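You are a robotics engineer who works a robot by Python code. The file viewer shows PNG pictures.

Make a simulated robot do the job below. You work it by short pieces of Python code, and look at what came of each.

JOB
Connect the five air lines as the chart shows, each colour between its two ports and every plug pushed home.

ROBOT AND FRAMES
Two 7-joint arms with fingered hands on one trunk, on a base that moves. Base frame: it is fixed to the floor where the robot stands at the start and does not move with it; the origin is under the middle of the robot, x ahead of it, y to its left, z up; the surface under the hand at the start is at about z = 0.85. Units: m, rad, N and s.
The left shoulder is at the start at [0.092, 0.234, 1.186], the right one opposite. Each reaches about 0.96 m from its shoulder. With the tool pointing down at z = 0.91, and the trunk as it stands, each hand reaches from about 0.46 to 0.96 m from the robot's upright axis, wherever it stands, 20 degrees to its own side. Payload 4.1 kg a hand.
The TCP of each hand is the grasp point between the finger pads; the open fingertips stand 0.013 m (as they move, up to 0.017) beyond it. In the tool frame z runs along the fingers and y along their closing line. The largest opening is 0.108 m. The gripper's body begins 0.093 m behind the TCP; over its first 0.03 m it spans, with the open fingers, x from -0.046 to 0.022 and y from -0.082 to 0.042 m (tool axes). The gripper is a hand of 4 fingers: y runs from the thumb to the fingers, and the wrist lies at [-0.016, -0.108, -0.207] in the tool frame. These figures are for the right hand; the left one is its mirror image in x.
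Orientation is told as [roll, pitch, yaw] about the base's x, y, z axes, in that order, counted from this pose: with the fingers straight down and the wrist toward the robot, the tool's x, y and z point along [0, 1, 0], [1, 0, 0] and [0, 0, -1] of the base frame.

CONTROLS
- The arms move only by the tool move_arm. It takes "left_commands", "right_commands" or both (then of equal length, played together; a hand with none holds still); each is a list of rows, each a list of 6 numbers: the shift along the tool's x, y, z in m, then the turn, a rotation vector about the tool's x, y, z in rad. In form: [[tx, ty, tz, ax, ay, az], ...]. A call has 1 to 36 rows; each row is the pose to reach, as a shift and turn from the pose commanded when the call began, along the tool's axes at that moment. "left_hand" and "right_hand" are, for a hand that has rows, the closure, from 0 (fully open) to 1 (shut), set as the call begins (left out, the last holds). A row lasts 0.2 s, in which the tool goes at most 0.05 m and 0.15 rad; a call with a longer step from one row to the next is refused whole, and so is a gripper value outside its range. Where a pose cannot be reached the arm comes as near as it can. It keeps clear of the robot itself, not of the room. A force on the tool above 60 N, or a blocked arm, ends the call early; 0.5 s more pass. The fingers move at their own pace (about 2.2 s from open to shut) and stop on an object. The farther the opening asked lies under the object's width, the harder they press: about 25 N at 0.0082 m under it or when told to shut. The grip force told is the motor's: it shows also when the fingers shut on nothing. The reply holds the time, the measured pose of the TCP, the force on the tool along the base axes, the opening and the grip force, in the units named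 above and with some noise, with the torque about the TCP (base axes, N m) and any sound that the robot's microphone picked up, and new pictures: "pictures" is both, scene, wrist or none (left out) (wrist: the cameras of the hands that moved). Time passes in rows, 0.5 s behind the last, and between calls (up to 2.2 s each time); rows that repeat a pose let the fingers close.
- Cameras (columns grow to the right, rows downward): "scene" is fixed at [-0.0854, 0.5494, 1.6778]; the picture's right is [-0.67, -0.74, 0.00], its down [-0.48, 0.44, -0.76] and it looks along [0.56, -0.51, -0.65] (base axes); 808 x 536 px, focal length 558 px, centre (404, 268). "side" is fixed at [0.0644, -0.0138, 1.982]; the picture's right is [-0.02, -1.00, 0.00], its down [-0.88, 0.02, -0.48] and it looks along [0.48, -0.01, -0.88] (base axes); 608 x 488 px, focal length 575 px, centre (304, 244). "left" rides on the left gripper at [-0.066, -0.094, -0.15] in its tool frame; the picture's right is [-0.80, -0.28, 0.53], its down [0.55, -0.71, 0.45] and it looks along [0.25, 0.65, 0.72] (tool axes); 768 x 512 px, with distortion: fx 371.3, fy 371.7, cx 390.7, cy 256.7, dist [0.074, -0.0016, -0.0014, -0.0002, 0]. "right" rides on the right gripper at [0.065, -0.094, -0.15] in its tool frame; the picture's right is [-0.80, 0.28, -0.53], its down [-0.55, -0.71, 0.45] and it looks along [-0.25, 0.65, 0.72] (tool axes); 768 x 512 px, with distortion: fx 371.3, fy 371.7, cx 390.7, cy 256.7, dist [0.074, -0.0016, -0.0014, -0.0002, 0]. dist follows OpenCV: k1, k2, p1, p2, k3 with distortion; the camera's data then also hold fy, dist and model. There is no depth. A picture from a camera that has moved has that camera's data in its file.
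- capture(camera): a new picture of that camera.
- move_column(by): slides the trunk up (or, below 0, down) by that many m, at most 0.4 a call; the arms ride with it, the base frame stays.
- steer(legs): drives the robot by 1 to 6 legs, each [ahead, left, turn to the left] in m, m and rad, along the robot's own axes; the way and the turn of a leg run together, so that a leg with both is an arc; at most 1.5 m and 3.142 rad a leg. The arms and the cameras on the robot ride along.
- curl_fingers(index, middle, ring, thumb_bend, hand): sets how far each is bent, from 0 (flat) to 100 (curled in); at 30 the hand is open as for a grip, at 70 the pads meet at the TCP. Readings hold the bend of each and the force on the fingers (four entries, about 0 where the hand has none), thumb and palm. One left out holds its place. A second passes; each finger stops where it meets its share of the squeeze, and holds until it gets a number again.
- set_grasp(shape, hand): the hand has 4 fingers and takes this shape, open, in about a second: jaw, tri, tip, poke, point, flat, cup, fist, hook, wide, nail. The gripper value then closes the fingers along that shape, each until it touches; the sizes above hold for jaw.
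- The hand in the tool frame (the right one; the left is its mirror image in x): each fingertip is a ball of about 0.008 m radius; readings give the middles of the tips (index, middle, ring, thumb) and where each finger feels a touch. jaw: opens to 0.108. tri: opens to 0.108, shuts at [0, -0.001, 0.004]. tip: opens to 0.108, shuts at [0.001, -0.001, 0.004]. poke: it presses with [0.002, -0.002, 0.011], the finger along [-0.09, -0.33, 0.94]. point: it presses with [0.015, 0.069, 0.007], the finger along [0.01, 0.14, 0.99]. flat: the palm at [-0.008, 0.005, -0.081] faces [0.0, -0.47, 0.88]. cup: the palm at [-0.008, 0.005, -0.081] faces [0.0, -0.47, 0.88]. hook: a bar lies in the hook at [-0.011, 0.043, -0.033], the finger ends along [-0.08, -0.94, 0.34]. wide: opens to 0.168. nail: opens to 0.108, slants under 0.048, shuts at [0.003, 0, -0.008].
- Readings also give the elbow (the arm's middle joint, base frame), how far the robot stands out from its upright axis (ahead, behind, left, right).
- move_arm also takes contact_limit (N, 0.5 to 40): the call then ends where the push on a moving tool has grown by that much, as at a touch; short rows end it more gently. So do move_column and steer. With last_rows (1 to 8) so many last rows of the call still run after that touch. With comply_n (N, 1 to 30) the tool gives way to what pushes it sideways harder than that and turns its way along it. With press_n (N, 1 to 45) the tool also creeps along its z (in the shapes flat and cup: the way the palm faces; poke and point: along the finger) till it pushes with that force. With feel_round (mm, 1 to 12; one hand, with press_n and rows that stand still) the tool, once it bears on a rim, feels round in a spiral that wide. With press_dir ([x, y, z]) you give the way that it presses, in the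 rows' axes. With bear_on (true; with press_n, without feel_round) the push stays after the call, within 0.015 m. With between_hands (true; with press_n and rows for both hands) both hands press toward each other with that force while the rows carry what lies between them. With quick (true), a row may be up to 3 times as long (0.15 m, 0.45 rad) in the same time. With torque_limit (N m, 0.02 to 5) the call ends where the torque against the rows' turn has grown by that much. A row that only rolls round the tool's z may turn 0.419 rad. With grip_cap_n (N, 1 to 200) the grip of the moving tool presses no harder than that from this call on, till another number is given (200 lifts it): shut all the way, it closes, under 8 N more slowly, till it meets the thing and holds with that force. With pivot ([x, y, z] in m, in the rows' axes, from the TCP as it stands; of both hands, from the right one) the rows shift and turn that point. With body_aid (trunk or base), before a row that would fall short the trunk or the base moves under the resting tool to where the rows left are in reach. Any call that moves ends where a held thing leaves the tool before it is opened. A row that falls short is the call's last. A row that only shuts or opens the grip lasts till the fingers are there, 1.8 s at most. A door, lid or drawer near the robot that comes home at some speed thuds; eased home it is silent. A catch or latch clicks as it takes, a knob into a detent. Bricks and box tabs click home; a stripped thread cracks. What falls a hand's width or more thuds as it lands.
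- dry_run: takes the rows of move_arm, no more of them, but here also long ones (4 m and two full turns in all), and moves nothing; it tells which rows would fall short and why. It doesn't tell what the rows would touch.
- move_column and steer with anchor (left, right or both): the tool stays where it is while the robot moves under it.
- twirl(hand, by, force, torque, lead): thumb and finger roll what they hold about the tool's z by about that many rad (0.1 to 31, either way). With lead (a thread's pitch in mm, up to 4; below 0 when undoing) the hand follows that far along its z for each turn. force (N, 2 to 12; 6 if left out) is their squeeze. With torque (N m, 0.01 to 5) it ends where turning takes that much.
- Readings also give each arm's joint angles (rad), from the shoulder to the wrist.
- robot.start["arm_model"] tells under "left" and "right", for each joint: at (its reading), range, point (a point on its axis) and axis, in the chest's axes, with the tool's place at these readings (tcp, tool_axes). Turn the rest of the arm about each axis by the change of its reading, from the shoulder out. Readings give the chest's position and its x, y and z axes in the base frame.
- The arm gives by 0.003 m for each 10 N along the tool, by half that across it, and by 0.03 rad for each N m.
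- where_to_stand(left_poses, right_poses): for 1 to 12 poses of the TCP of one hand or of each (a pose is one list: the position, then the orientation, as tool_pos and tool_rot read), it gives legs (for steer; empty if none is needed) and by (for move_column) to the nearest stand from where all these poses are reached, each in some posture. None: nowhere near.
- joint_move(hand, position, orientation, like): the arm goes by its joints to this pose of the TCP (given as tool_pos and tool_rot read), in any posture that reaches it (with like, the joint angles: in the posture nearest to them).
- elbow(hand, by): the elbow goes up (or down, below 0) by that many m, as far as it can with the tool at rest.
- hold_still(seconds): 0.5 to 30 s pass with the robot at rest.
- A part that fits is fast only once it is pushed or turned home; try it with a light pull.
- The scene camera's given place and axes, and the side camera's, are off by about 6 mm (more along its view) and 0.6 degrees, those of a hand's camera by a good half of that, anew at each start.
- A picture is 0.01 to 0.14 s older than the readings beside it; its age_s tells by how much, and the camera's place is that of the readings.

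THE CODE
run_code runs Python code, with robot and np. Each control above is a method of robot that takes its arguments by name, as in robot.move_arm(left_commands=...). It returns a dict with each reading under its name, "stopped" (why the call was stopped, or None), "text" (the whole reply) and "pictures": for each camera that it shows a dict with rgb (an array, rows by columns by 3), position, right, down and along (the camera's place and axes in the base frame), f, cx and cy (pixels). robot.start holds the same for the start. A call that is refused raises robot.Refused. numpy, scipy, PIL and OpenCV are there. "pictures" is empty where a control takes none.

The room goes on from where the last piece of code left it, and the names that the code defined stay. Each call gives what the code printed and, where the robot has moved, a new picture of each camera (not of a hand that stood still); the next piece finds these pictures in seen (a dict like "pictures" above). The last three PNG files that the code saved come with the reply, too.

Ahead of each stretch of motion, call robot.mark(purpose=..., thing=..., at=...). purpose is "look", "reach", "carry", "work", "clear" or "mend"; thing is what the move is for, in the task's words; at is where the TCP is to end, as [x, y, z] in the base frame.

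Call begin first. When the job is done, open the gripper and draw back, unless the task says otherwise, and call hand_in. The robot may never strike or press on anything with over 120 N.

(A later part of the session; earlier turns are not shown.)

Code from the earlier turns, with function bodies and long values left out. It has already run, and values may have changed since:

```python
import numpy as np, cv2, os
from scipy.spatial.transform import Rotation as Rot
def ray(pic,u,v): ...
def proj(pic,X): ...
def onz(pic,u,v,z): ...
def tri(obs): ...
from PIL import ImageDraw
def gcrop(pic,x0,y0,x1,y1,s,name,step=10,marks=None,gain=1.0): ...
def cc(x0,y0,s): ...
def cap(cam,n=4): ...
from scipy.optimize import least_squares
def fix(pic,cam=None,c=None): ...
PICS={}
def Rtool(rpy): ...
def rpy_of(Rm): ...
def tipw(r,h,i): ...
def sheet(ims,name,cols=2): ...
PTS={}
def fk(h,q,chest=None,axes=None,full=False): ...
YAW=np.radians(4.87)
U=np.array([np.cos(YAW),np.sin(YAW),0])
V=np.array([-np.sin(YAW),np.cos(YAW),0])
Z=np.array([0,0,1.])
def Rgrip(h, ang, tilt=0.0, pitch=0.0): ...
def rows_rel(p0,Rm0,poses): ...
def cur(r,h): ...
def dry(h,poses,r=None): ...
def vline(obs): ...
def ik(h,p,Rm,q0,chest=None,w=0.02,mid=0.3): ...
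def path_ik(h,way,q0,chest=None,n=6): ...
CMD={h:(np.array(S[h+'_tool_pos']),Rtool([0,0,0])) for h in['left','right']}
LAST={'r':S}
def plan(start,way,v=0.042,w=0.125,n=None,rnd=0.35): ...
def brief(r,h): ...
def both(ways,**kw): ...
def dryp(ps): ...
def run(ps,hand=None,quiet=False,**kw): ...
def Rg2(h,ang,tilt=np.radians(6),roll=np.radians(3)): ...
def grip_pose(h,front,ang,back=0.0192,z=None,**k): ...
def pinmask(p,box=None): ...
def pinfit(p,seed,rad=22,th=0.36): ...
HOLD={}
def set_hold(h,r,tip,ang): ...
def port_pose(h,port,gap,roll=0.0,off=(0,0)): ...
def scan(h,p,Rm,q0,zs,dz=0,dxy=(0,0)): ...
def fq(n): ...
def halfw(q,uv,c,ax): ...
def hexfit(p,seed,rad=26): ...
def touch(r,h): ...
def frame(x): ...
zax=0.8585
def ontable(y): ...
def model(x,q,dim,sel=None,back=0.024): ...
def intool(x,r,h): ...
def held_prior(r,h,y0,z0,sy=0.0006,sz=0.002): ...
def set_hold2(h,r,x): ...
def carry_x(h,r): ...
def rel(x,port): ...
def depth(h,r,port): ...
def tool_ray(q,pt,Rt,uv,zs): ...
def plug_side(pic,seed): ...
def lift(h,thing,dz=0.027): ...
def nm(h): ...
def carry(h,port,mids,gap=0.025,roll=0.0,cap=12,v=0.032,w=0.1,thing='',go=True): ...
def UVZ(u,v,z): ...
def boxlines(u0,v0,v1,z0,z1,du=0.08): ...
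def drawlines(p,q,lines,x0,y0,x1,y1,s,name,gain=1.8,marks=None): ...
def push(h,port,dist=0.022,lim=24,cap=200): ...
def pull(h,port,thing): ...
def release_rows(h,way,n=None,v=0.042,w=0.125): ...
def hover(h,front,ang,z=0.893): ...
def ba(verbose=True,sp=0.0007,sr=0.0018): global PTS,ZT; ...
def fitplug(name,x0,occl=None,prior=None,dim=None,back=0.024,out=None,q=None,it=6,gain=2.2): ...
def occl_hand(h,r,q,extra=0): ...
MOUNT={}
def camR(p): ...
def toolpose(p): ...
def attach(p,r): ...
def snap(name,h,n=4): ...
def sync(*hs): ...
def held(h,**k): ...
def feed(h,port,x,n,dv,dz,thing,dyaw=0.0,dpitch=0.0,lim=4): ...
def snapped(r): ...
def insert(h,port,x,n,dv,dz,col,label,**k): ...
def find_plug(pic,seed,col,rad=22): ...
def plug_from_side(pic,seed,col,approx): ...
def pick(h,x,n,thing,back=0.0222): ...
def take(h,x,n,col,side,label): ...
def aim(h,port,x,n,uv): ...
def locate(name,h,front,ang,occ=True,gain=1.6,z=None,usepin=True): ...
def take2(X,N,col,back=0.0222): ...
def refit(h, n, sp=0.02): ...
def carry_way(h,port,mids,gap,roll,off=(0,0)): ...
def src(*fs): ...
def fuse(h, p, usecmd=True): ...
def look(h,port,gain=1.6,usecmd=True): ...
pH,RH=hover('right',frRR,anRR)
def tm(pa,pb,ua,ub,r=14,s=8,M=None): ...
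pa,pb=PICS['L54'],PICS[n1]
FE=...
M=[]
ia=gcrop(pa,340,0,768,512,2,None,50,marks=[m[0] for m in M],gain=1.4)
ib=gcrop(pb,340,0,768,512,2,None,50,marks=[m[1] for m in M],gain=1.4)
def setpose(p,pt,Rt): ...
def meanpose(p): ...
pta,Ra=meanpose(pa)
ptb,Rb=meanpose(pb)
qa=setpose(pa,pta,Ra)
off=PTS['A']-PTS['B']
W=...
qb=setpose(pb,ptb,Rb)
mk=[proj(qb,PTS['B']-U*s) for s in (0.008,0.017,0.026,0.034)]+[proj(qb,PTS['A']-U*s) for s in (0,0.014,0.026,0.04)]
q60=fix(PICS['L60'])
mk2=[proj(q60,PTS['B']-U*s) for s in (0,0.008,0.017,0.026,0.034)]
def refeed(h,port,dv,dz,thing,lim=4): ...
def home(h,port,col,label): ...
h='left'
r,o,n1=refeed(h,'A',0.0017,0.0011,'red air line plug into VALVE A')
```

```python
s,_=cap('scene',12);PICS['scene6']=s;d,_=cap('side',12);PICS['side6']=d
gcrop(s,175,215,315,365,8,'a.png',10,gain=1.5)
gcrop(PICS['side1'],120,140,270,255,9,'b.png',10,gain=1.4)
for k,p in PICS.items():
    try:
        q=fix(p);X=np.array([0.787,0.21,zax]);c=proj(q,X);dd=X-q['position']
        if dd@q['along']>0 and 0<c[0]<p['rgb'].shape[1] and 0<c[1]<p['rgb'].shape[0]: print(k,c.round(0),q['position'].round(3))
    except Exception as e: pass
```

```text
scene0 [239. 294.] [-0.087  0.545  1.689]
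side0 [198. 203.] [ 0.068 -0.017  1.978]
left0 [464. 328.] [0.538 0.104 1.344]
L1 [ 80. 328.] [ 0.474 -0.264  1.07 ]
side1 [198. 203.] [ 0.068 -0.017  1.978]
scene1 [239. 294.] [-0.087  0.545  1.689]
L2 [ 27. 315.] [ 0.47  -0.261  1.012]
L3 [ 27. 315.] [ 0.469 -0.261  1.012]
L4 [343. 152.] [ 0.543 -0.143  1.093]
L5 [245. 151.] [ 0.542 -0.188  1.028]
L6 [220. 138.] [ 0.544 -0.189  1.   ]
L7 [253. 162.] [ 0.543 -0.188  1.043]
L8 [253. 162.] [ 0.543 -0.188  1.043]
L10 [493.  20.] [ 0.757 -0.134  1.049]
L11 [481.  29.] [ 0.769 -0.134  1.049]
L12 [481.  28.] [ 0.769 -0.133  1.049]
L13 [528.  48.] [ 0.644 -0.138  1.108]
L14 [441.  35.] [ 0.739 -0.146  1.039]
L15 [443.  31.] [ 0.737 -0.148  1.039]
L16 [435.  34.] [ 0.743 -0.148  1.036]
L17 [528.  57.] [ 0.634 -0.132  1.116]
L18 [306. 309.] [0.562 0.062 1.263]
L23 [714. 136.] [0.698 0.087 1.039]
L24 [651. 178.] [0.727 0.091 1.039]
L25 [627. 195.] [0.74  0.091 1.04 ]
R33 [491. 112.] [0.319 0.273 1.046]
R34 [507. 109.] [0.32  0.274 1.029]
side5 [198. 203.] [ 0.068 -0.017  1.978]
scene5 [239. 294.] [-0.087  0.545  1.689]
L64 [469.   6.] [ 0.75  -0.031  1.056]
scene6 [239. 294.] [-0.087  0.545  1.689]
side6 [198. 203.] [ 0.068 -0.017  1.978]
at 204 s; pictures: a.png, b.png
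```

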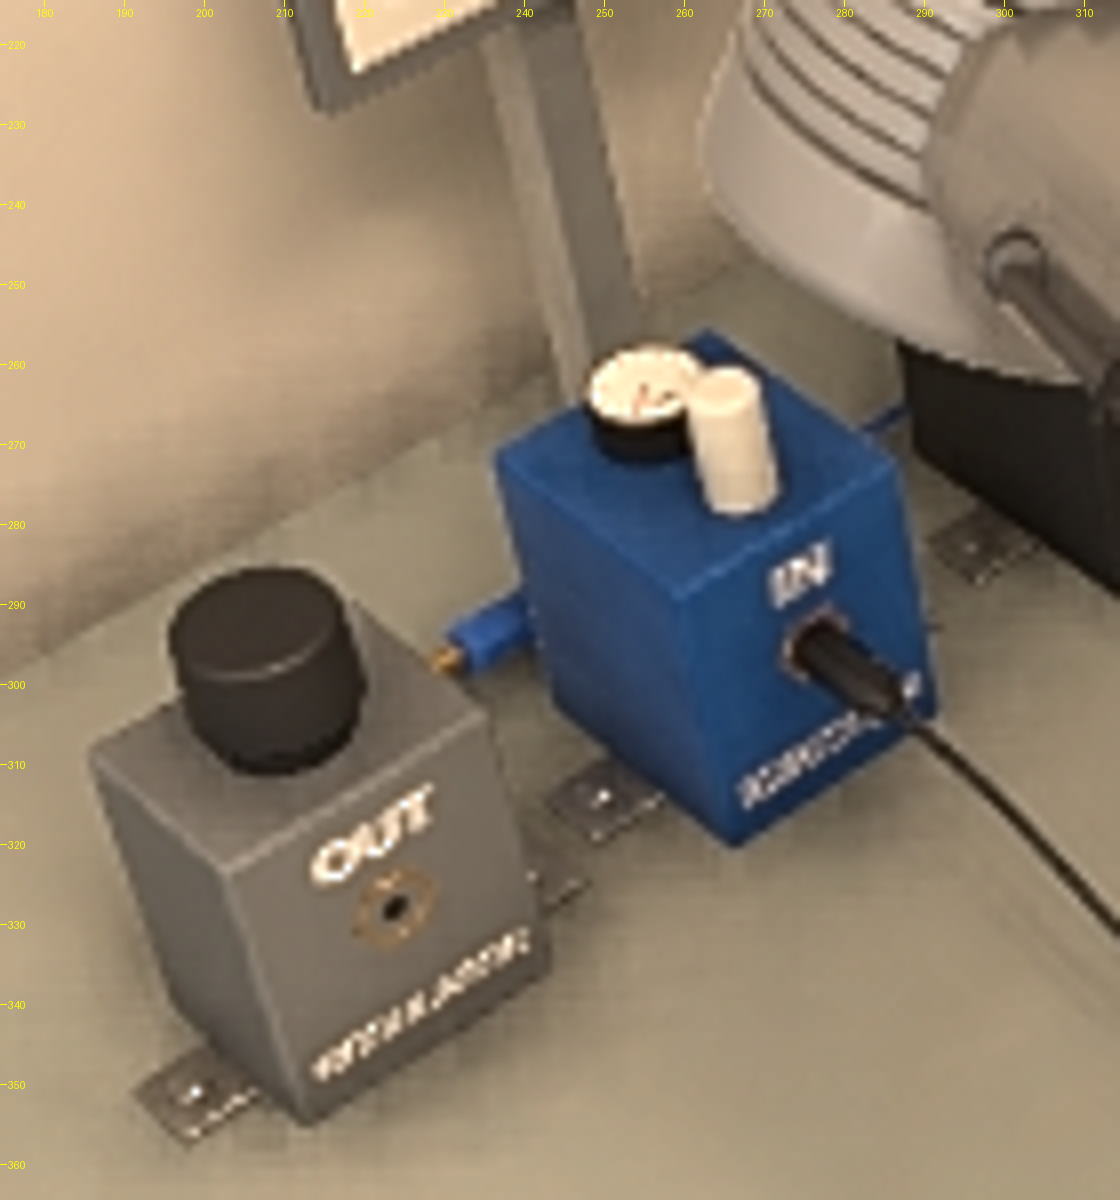

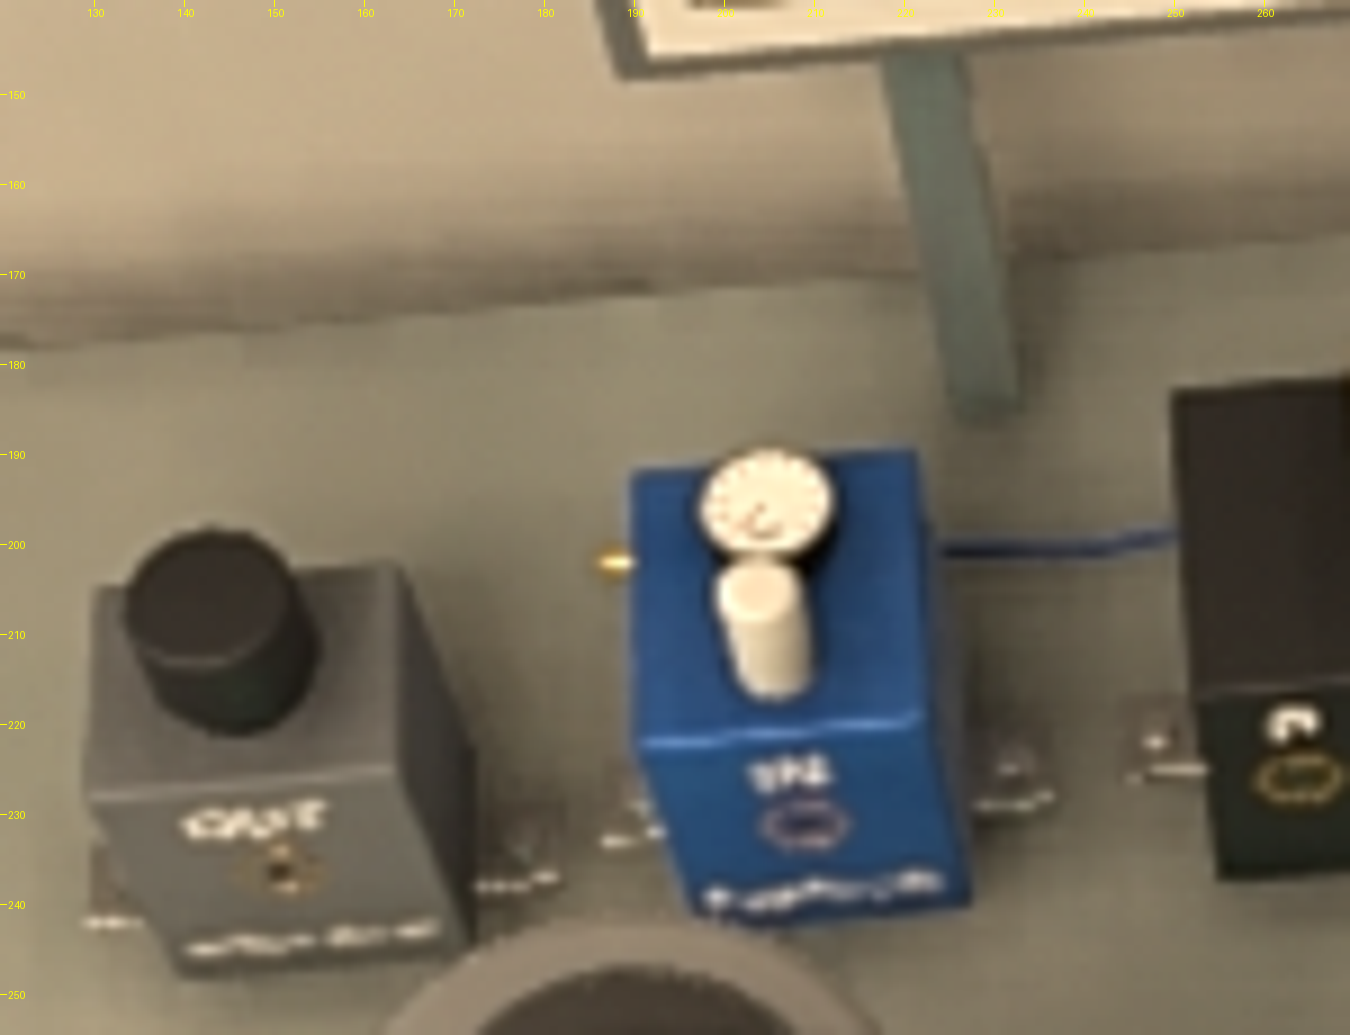

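```python
qs=fix(PICS['scene6']);qd=fix(PICS['side1'])
def uvz(X): return np.array([X@U,X@V,X[2]])
G={'EJ back-left top':((236.5,271.5),(189.8,191.7)),'EJ back-right top':((262.7,255.5),(221.3,189.4)),'EJ front-left top':((259.3,288.5),(190.7,222)),'EJ front-right top':((286,272),(222,219.3)),
'REG back-left top':((185.5,308.3),(130,204.8)),'REG front-left top':((203,323),(129.5,228)),'REG front-right top':((235,303.5),(163.5,225)),
'knob top':((206.3,292.2),(142.8,205.5)),'gauge top':((255,262.3),(204.6,195.3)),'cyl top':((265,263.3),(203.7,205)),'chart bl':((214,229),(188,148.5))}
for k,(a,b) in G.items():
    X,res=tri([(qs,*a),(qd,*b)]);print(k,X.round(4),uvz(X).round(4),res)
for k,u,z in [('tip',(185.8,201.9),zax),('tube',(235,200.6),0.8545),('tube2',(249,199),0.8545),('REG back-right top',(164,202),0.943),('leg',(229,186.5),0.852),('table back',(180,172),0.852),('valve back-left top',(249.5,183),0.943)]:
    X=onz(qd,*u,z);print(k,X.round(4),uvz(X).round(4))
X=onz(qs,232.5,295.8,zax);print('front',X,uvz(X))
sheet([gcrop(PICS['L25'],520,100,768,300,3,None,20,gain=1.8),gcrop(PICS['L18'],230,230,400,380,4,None,20,gain=1.8),gcrop(PICS['left0'],400,260,540,380,5,None,20,gain=1.8),gcrop(PICS['L11'],400,0,600,150,4,None,20,gain=1.8)],'a.png')
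```

```text
EJ back-left top [0.7624 0.2128 0.9409] [0.7778 0.1473 0.9409] [0.0004, 0.0004]
EJ back-right top [0.7685 0.1461 0.941 ] [0.7781 0.0803 0.941 ] [0.0011, 0.0011]
EJ front-left top [0.6869 0.2057 0.9411] [0.7019 0.1466 0.9411] [0.0001, 0.0001]
EJ front-right top [0.6914 0.1404 0.9425] [0.7008 0.0812 0.9425] [0.0002, 0.0002]
REG back-left top [0.7316 0.3375 0.9421] [0.7576 0.2742 0.9421] [0.0002, 0.0002]
REG front-left top [0.6744 0.3315 0.9424] [0.7001 0.2731 0.9424] [0.0003, 0.0003]
REG front-right top [0.6811 0.2621 0.9413] [0.7009 0.2033 0.9413] [0.0005, 0.0005]
knob top [0.7074 0.2993 0.9763] [0.7303 0.2382 0.9763] [0.0002, 0.0002]
gauge top [0.7428 0.1778 0.9571] [0.7552 0.1141 0.9571] [0.0005, 0.0005]
cyl top [0.7062 0.1744 0.9758] [0.7184 0.1139 0.9758] [0.0001, 0.0001]
chart bl [0.8268 0.2102 1.01  ] [0.8416 0.1392 1.01  ] [0.0013, 0.0013]
tip [0.7901 0.2385 0.8585] [0.8075 0.1705 0.8585]
tube [0.7938 0.1258 0.8545] [0.8017 0.058  0.8545]
tube2 [0.7976 0.0935 0.8545] [0.8026 0.0255 0.8545]
REG back-right top [0.7363 0.2656 0.943 ] [0.7562 0.2021 0.943 ]
leg [0.8351 0.1416 0.852 ] [0.8441 0.0702 0.852 ]
table back [0.8792 0.2602 0.852 ] [0.8981 0.1846 0.852 ]
valve back-left top [0.7813 0.0848 0.943 ] [0.7857 0.0181 0.943 ]
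front [0.7912 0.2228 0.8585] [0.8073 0.1549 0.8585]
at 204 s; pictures: a.png
```

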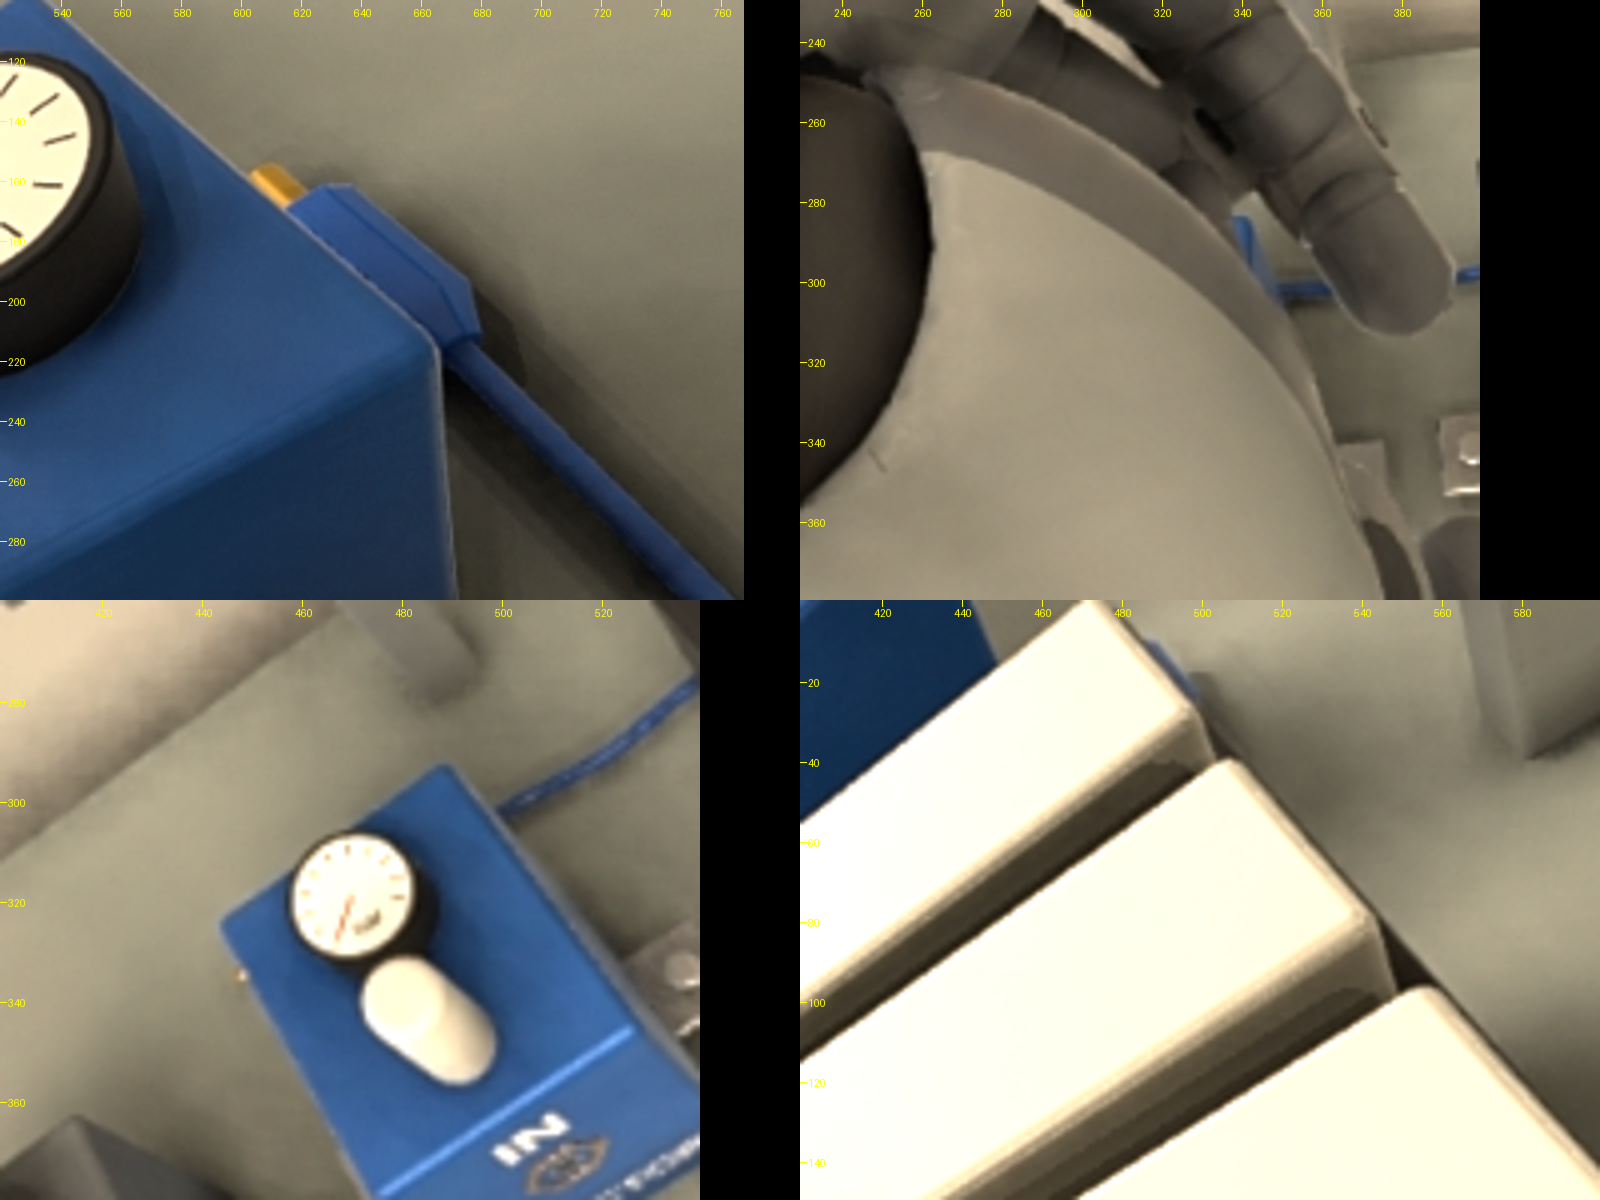

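```python
def handview(pic,pose,h,name=None,s=9,pad=(55,60)):
    q=fix(pic);pt,Rt=pose;sx=-1 if h=='left' else 1
    T=lambda x,y,z:proj(q,pt+Rt@np.array([sx*x,y,z]))
    c=T(0,-0.03,-0.09);x0,y0=int(max(0,c[0]-pad[0])),int(max(0,c[1]-pad[1]))
    im=gcrop(pic,x0,y0,x0+2*pad[0],y0+2*pad[1],s,None,10,gain=1.3);d=ImageDraw.Draw(im)
    P2=lambda u:((u[0]-x0+.5)*s,(u[1]-y0+.5)*s)
    for z,col in((0,'red'),(-0.05,'lime'),(-0.093,'cyan'),(-0.123,'magenta')):
        ps=[P2(T(x,y,z)) for x,y in((0.022,-0.06),(0.022,0.04),(-0.046,0.04),(-0.046,-0.06),(0.022,-0.06))];d.line(ps,fill=col)
    u=P2(T(0.065,-0.094,-0.15));d.ellipse([u[0]-4,u[1]-4,u[0]+4,u[1]+4],outline='yellow')
    return im
pR=(np.array([0.3555,-0.3045,0.8935]),RH)
ims=[handview(PICS['scene5'],pR,'right',s=7),handview(PICS['scene6'],cur(LAST['r'],'right'),'right',s=7)]
sheet(ims,'a.png')
ims=[handview(PICS['side6'],cur(LAST['r'],'right'),'right',s=7),handview(PICS['side6'],cur(LAST['r'],'left'),'left',s=7)]
sheet(ims,'b.png')
print([k for k in PICS if k[:2] in('sc','si')])
```

```text
['scene0', 'side0', 'side1', 'scene1', 'side5', 'scene5', 'scene6', 'side6']
at 204 s; pictures: a.png, b.png
```

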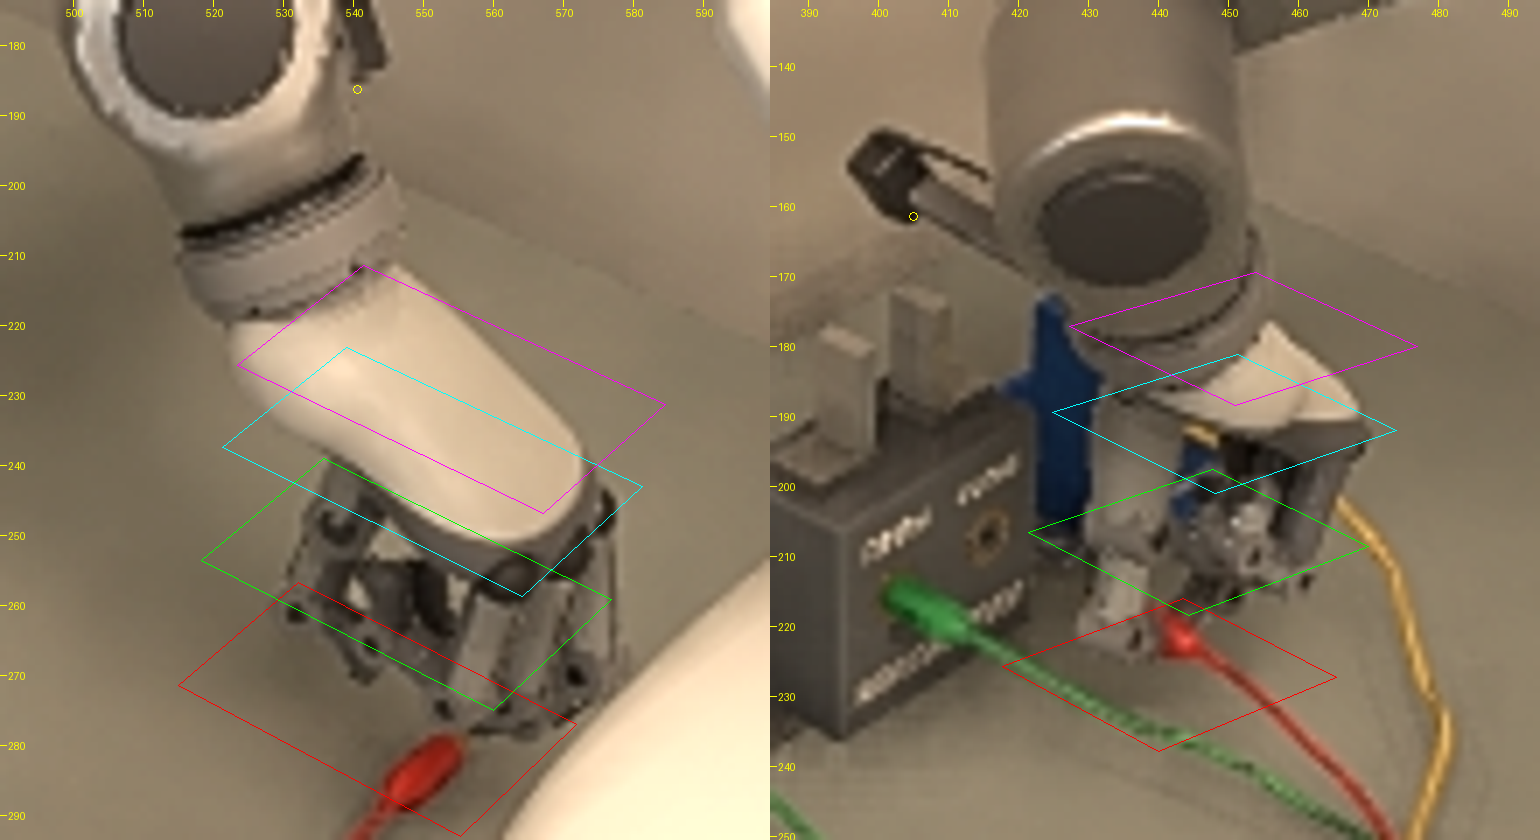

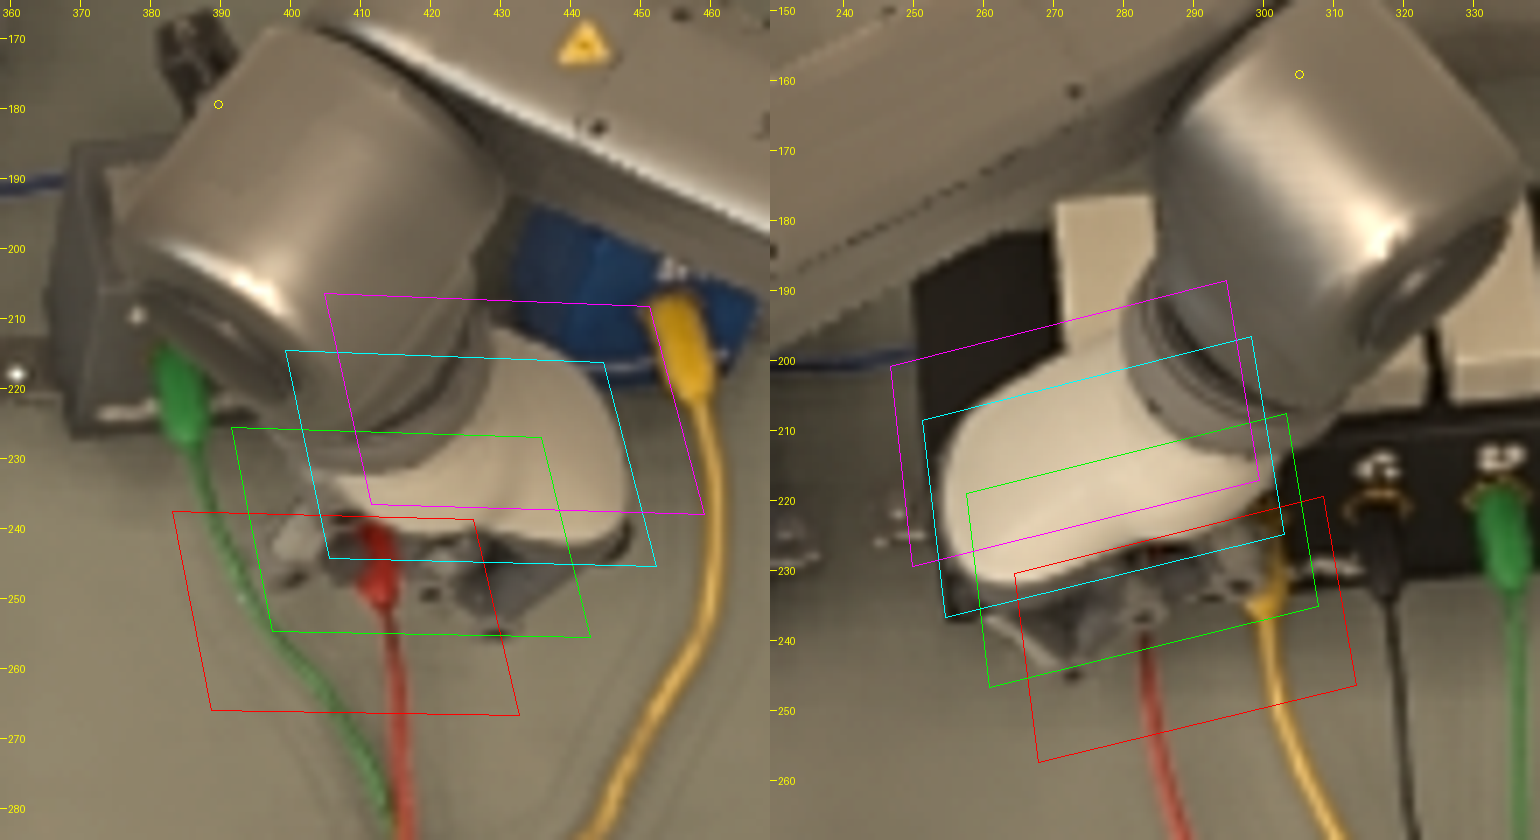

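```python
pt,Rt=cur(LAST['r'],'right');qs=fix(PICS['scene6']);qd=fix(PICS['side6'])
X,res=tri([(qs,438,220.3),(qd,400.5,247.3)]);print('distal joint ring side',(Rt.T@(X-pt)).round(4),res)
X,res=tri([(qs,461,213.3),(qd,429,254.8)]);print('ring knuckle',(Rt.T@(X-pt)).round(4),res)
p,_=cap('right',6);q=fix(p);ptc,Rtc=toolpose(p)
def inx(q,u,v,x,pt,Rt):
    o,d=ray(q,u,v);o=Rt.T@(o-pt);d=Rt.T@d;return (o+d*(x-o[0])/d[0]).round(4)
for x in (0.006,0.009,0.012,0.015,0.018,0.021):
    print(x,inx(q,356.5,380,x,ptc,Rtc),inx(q,393,343,x,ptc,Rtc))
for x in (-0.005,-0.008,-0.011,-0.014):
    print(x,inx(qs,438,220.3,x,pt,Rt),inx(qs,439.5,206.5,x,pt,Rt),inx(qd,400.5,247.3,x,pt,Rt))
gcrop(p,330,120,620,440,4,'a.png',20,gain=1.8)
gcrop(PICS['scene6'],420,175,475,232,18,'b.png',5,gain=1.5)
```

```text
distal joint ring side [-0.0154 -0.0376 -0.0256] [0.0003, 0.0003]
ring knuckle [-0.0405  0.014  -0.0417] [0.0002, 0.0002]
0.006 [ 0.006  -0.0353 -0.012 ] [ 0.006  -0.0252 -0.0346]
0.009 [ 0.009  -0.0385 -0.0197] [ 0.009 -0.029 -0.041]
0.012 [ 0.012  -0.0418 -0.0274] [ 0.012  -0.0329 -0.0475]
0.015 [ 0.015  -0.0451 -0.035 ] [ 0.015  -0.0367 -0.0539]
0.018 [ 0.018  -0.0484 -0.0427] [ 0.018  -0.0405 -0.0603]
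0.021 [ 0.021  -0.0516 -0.0504] [ 0.021  -0.0443 -0.0668]
-0.005 [-0.005  -0.0213 -0.0164] [-0.005  -0.0273 -0.0539] [-0.005  -0.0285 -0.0075]
-0.008 [-0.008  -0.0258 -0.0189] [-0.008  -0.0319 -0.0563] [-0.008  -0.0313 -0.0129]
-0.011 [-0.011  -0.0304 -0.0215] [-0.011  -0.0364 -0.0587] [-0.011  -0.034  -0.0182]
-0.014 [-0.014  -0.0349 -0.024 ] [-0.014  -0.0409 -0.061 ] [-0.014  -0.0367 -0.0236]
at 204 s; pictures: a.png, b.png
```

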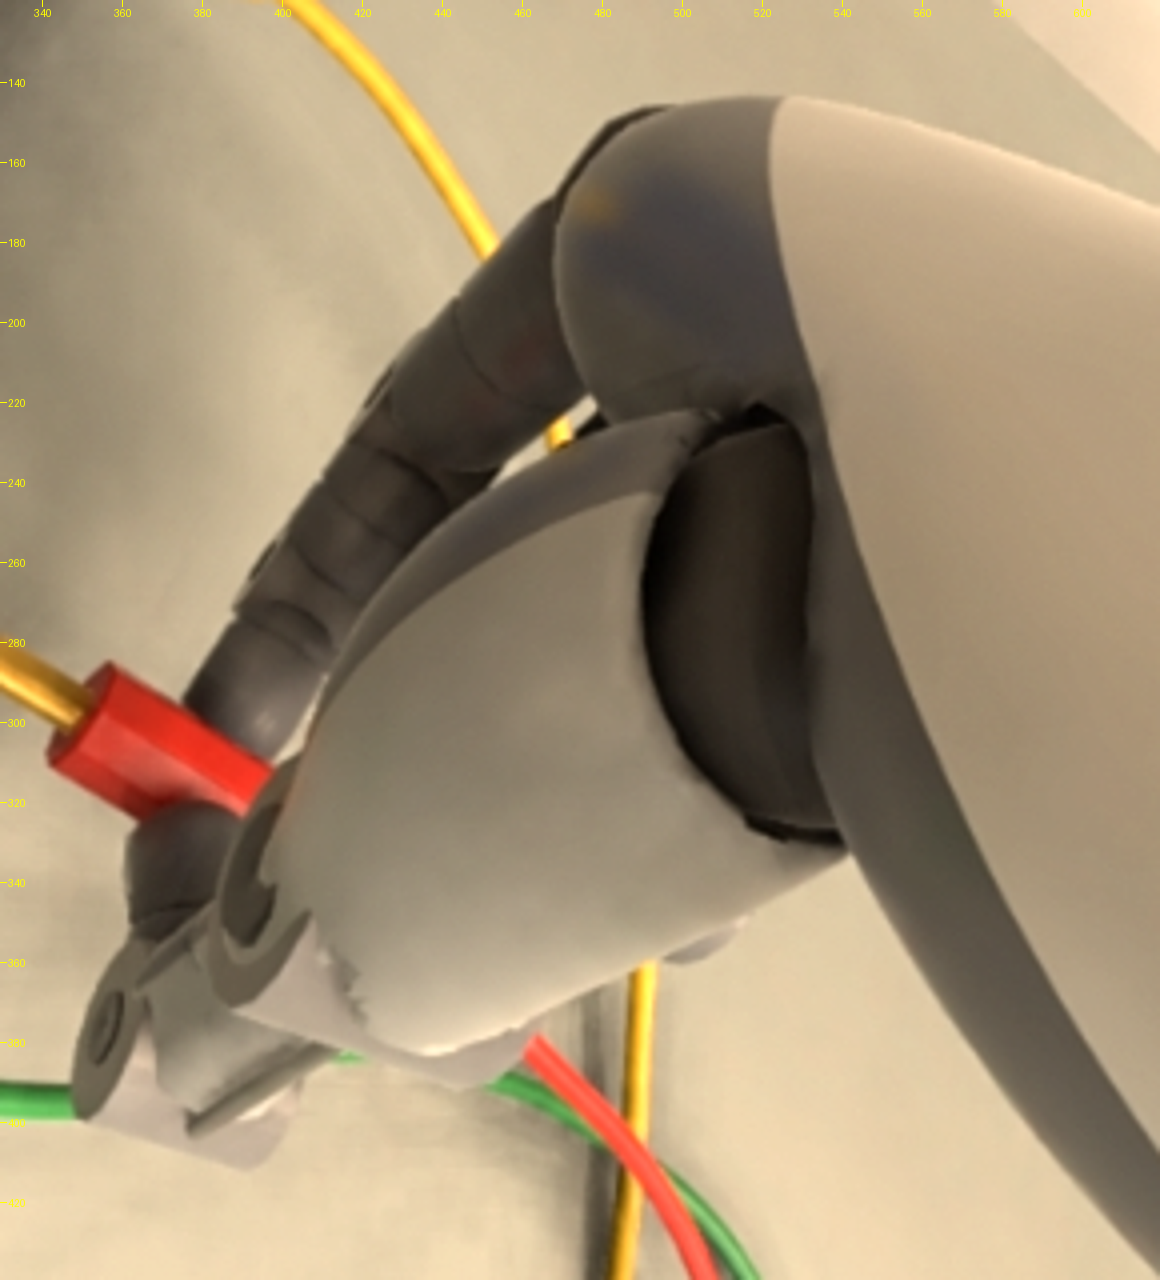

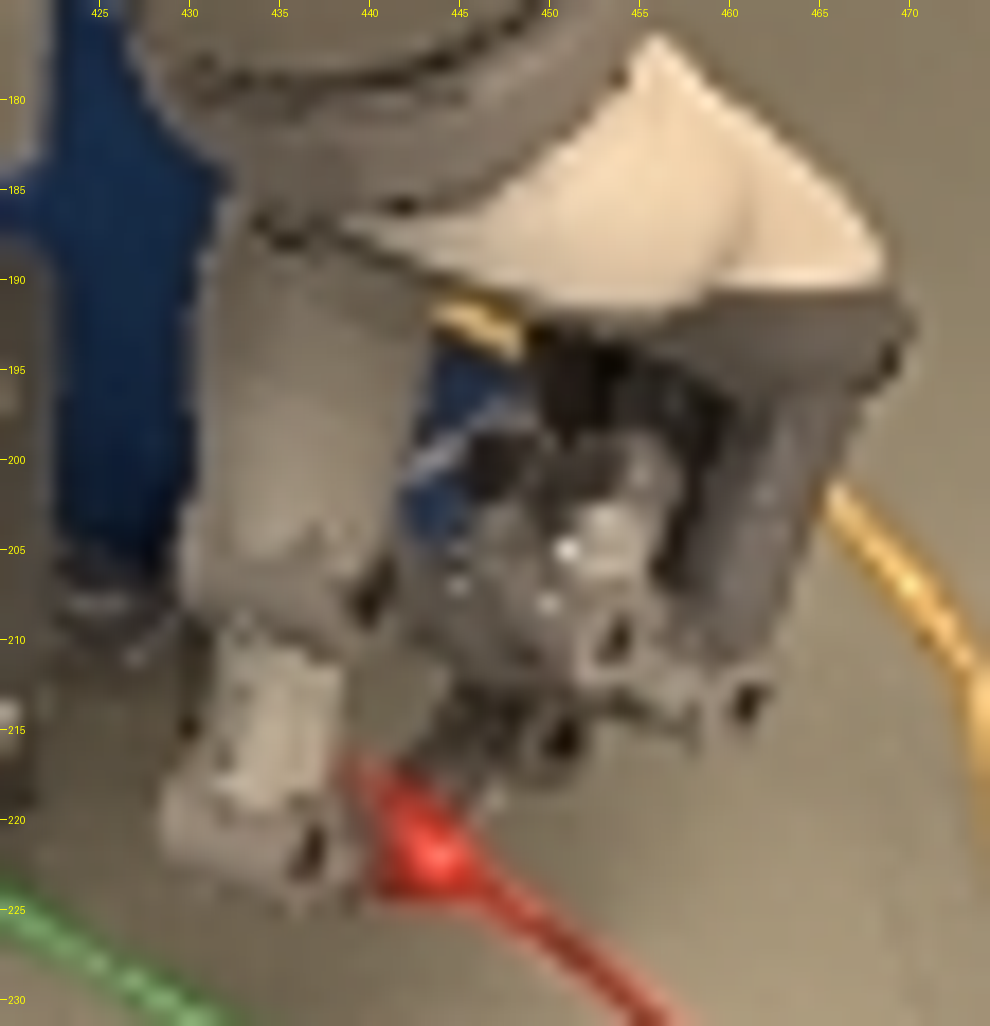

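```python
for k,tp,re in [('L25',(608.5,159),(674.5,216))]:
    q=fix(PICS[k]);a=onz(q,*tp,zax);b=onz(q,*re,zax);print(k,uvz(a).round(4),uvz(b).round(4),np.linalg.norm(a-b))
    print('ej corner',uvz(onz(q,664,216,0.942)).round(4))
def W(u,v,z): return U*u+V*v+Z*z
def Rrev(pin,tilt=0.0):
    # left hand, ring side toward the pin; tilt leans the hand toward the pin
    return Rgrip('left',pin+np.pi,tilt)
A90=YAW+np.pi/2
R0_=Rrev(A90-np.radians(2),np.radians(3));print(R0_.round(3),np.degrees(rpy_of(R0_)))
pHov=W(0.795,0.185,1.005)
p0,Rs=CMD['left'];rv=Rot.from_matrix(R0_@Rs.T).as_rotvec();print(np.degrees(rv))
way=[(np.array([0.645,0.03,0.99]),Rot.from_rotvec(rv*0.12).as_matrix()@Rs),(W(0.70,0.15,1.04),Rot.from_rotvec(rv*0.7).as_matrix()@Rs),(W(0.77,0.185,1.03),Rot.from_rotvec(rv*0.95).as_matrix()@Rs),(pHov,R0_)]
rowsL=release_rows('left',way);print(len(rowsL),dryp({'left':rowsL}))
rad=np.radians
fetch=[(W(0.806,0.167,0.851),R0_),(W(0.812,0.175,0.91),R0_),(W(0.815,0.30,0.92),Rrev(A90+0.1)),(W(0.76,0.41,0.92),Rrev(rad(135))),(np.array([0.55,0.49,0.93]),Rrev(rad(160))),(np.array([0.34,0.48,0.97]),Rrev(rad(170))),(np.array([0.34,0.44,1.15]),Rrev(rad(170))),(np.array([0.36,0.36,1.30]),Rrev(rad(180))),(np.array([0.37,0.26,1.33]),Rrev(rad(190))),(np.array([0.36,0.30,1.15]),Rrev(rad(150))),(np.array([0.36,0.44,0.90]),Rrev(rad(100)))]
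print(dryp({'left':rowsL[3::3]+[rowsL[-1]]+fetch}))
```

```text
L25 [0.8087 0.1672 0.8585] [0.8081 0.121  0.8585] 0.046257280504655135
ej corner [0.7777 0.0798 0.942 ]
[[-0.05   0.999  0.003]
 [ 0.997  0.05  -0.052]
 [-0.052  0.    -0.999]] [-3.    0.    2.87]
[  7.9606 -13.5295 -93.1938]
20 every row is in reach
left fingertips at the last pose, as now bent (base frame): [[0.788, 0.25, 1.014], [0.773, 0.264, 1.069], [0.77, 0.282, 1.074], [0.765, 0.25, 1.016]]
left hand would fall short: row 16, 17 (row 16: joint 2, 6 at its end (1 is at the shoulder); short by 0.071 m and 0.105 rad; another posture of the arm reaches the last pose; with body_aid the robot looks for a place from which the rows are in reach)
left fingertips at the last pose, as now bent (base frame): [[0.372, 0.441, 0.91], [0.356, 0.45, 0.966], [0.351, 0.467, 0.972], [0.349, 0.438, 0.912]]
at 204 s; pictures: scene, side
```

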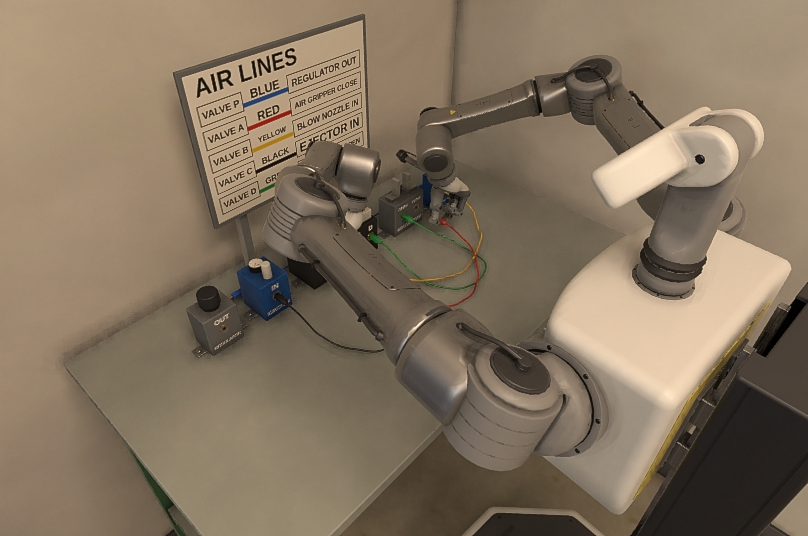

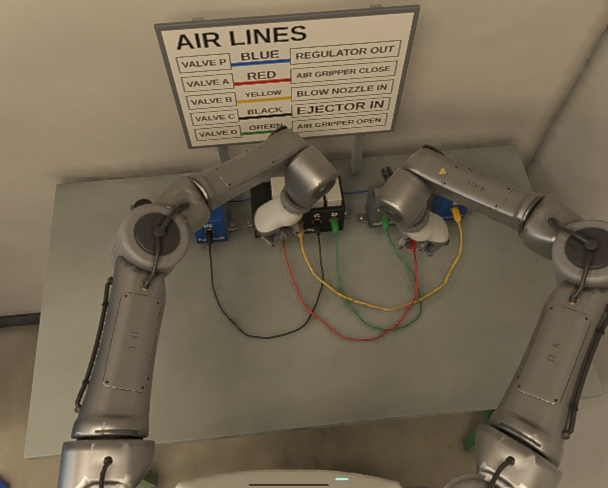

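```python
robot.mark(purpose='reach',thing='blue air line, left plug behind the ejector',at=pHov.tolist())
r=run({'left':rowsL},hand={'left':0.80})
nB=nm('left');p=snap(nB,'left',6);fuse('left',p);q=fix(p)
mk=[proj(q,W(0.808,v,zax)) for v in (0.169,0.155)]+[proj(q,W(0.778,0.147,0.942))];print(mk)
c=mk[0];gcrop(p,c[0]-70,c[1]-50,c[0]+70,c[1]+50,8,'b.png',10,marks=mk,gain=1.6)
xR,nR=look('right','CLOSE')
```

```text
left t 209.1 pos [0.7756 0.2506 1.0055] rpy [-2.9  0.1  2.8] err mm [-0.8 -1.2  0.5] rot err [ 0.13  0.06 -0.06] F [1.2, 0.2, 0.4] T [-0.04, 0.01, -0.01] w 0.022 g 0.0
   q [1.641, 1.054, -1.635, 1.281, -1.639, 0.866, -2.405] elbow [0.3924, 0.4551, 1.2793] ff [0.0, 0.0, 0.1, 0.1, 0.0, 0.0]
   tips [[-0.0013, 0.0193, -0.0086], [0.0103, -0.0042, -0.0505], [0.0274, -0.0069, -0.0594], [0.0004, -0.0189, -0.0091]] stopped: None
    ["left joints allow a turn about the tool's z of: [0.349, -1.92]"]
poses mm [[-0.1, -0.4, 0.6], [-0.4, -0.4, -0.1], [0.5, 0.8, -0.6]]
[array([499.7141, 375.6236]), array([515.6499, 366.7472]), array([518.718 , 367.1638])]
poses mm [[0.8, 1.3, -0.4], [0.6, -0.2, 0.1], [-1.4, -1.1, 0.3]]
R66 front [ 0.665  -0.2567  0.9029] yaw/pitch/roll [ 5.7  2.9 13.3] sd [0.2 0.3 0.8] [0.7 1.3 1.2] n 87 rms 0.45 z0 -0.0078
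in tool (array([ 0.0219, -0.0016, -0.0083]), array([ 0.9984, -0.0314, -0.0461]), array([ 0.002 , -0.001 , -0.0074]), np.float64(0.0199699462104923))
tip-port U,V,Z mm [-43.6   1.2   0.5] yaw err 0.8 pitch 2.9
port predicted [237.5285 226.7406]
at 209 s; pictures: scene, left, side, b.png, a.png
```

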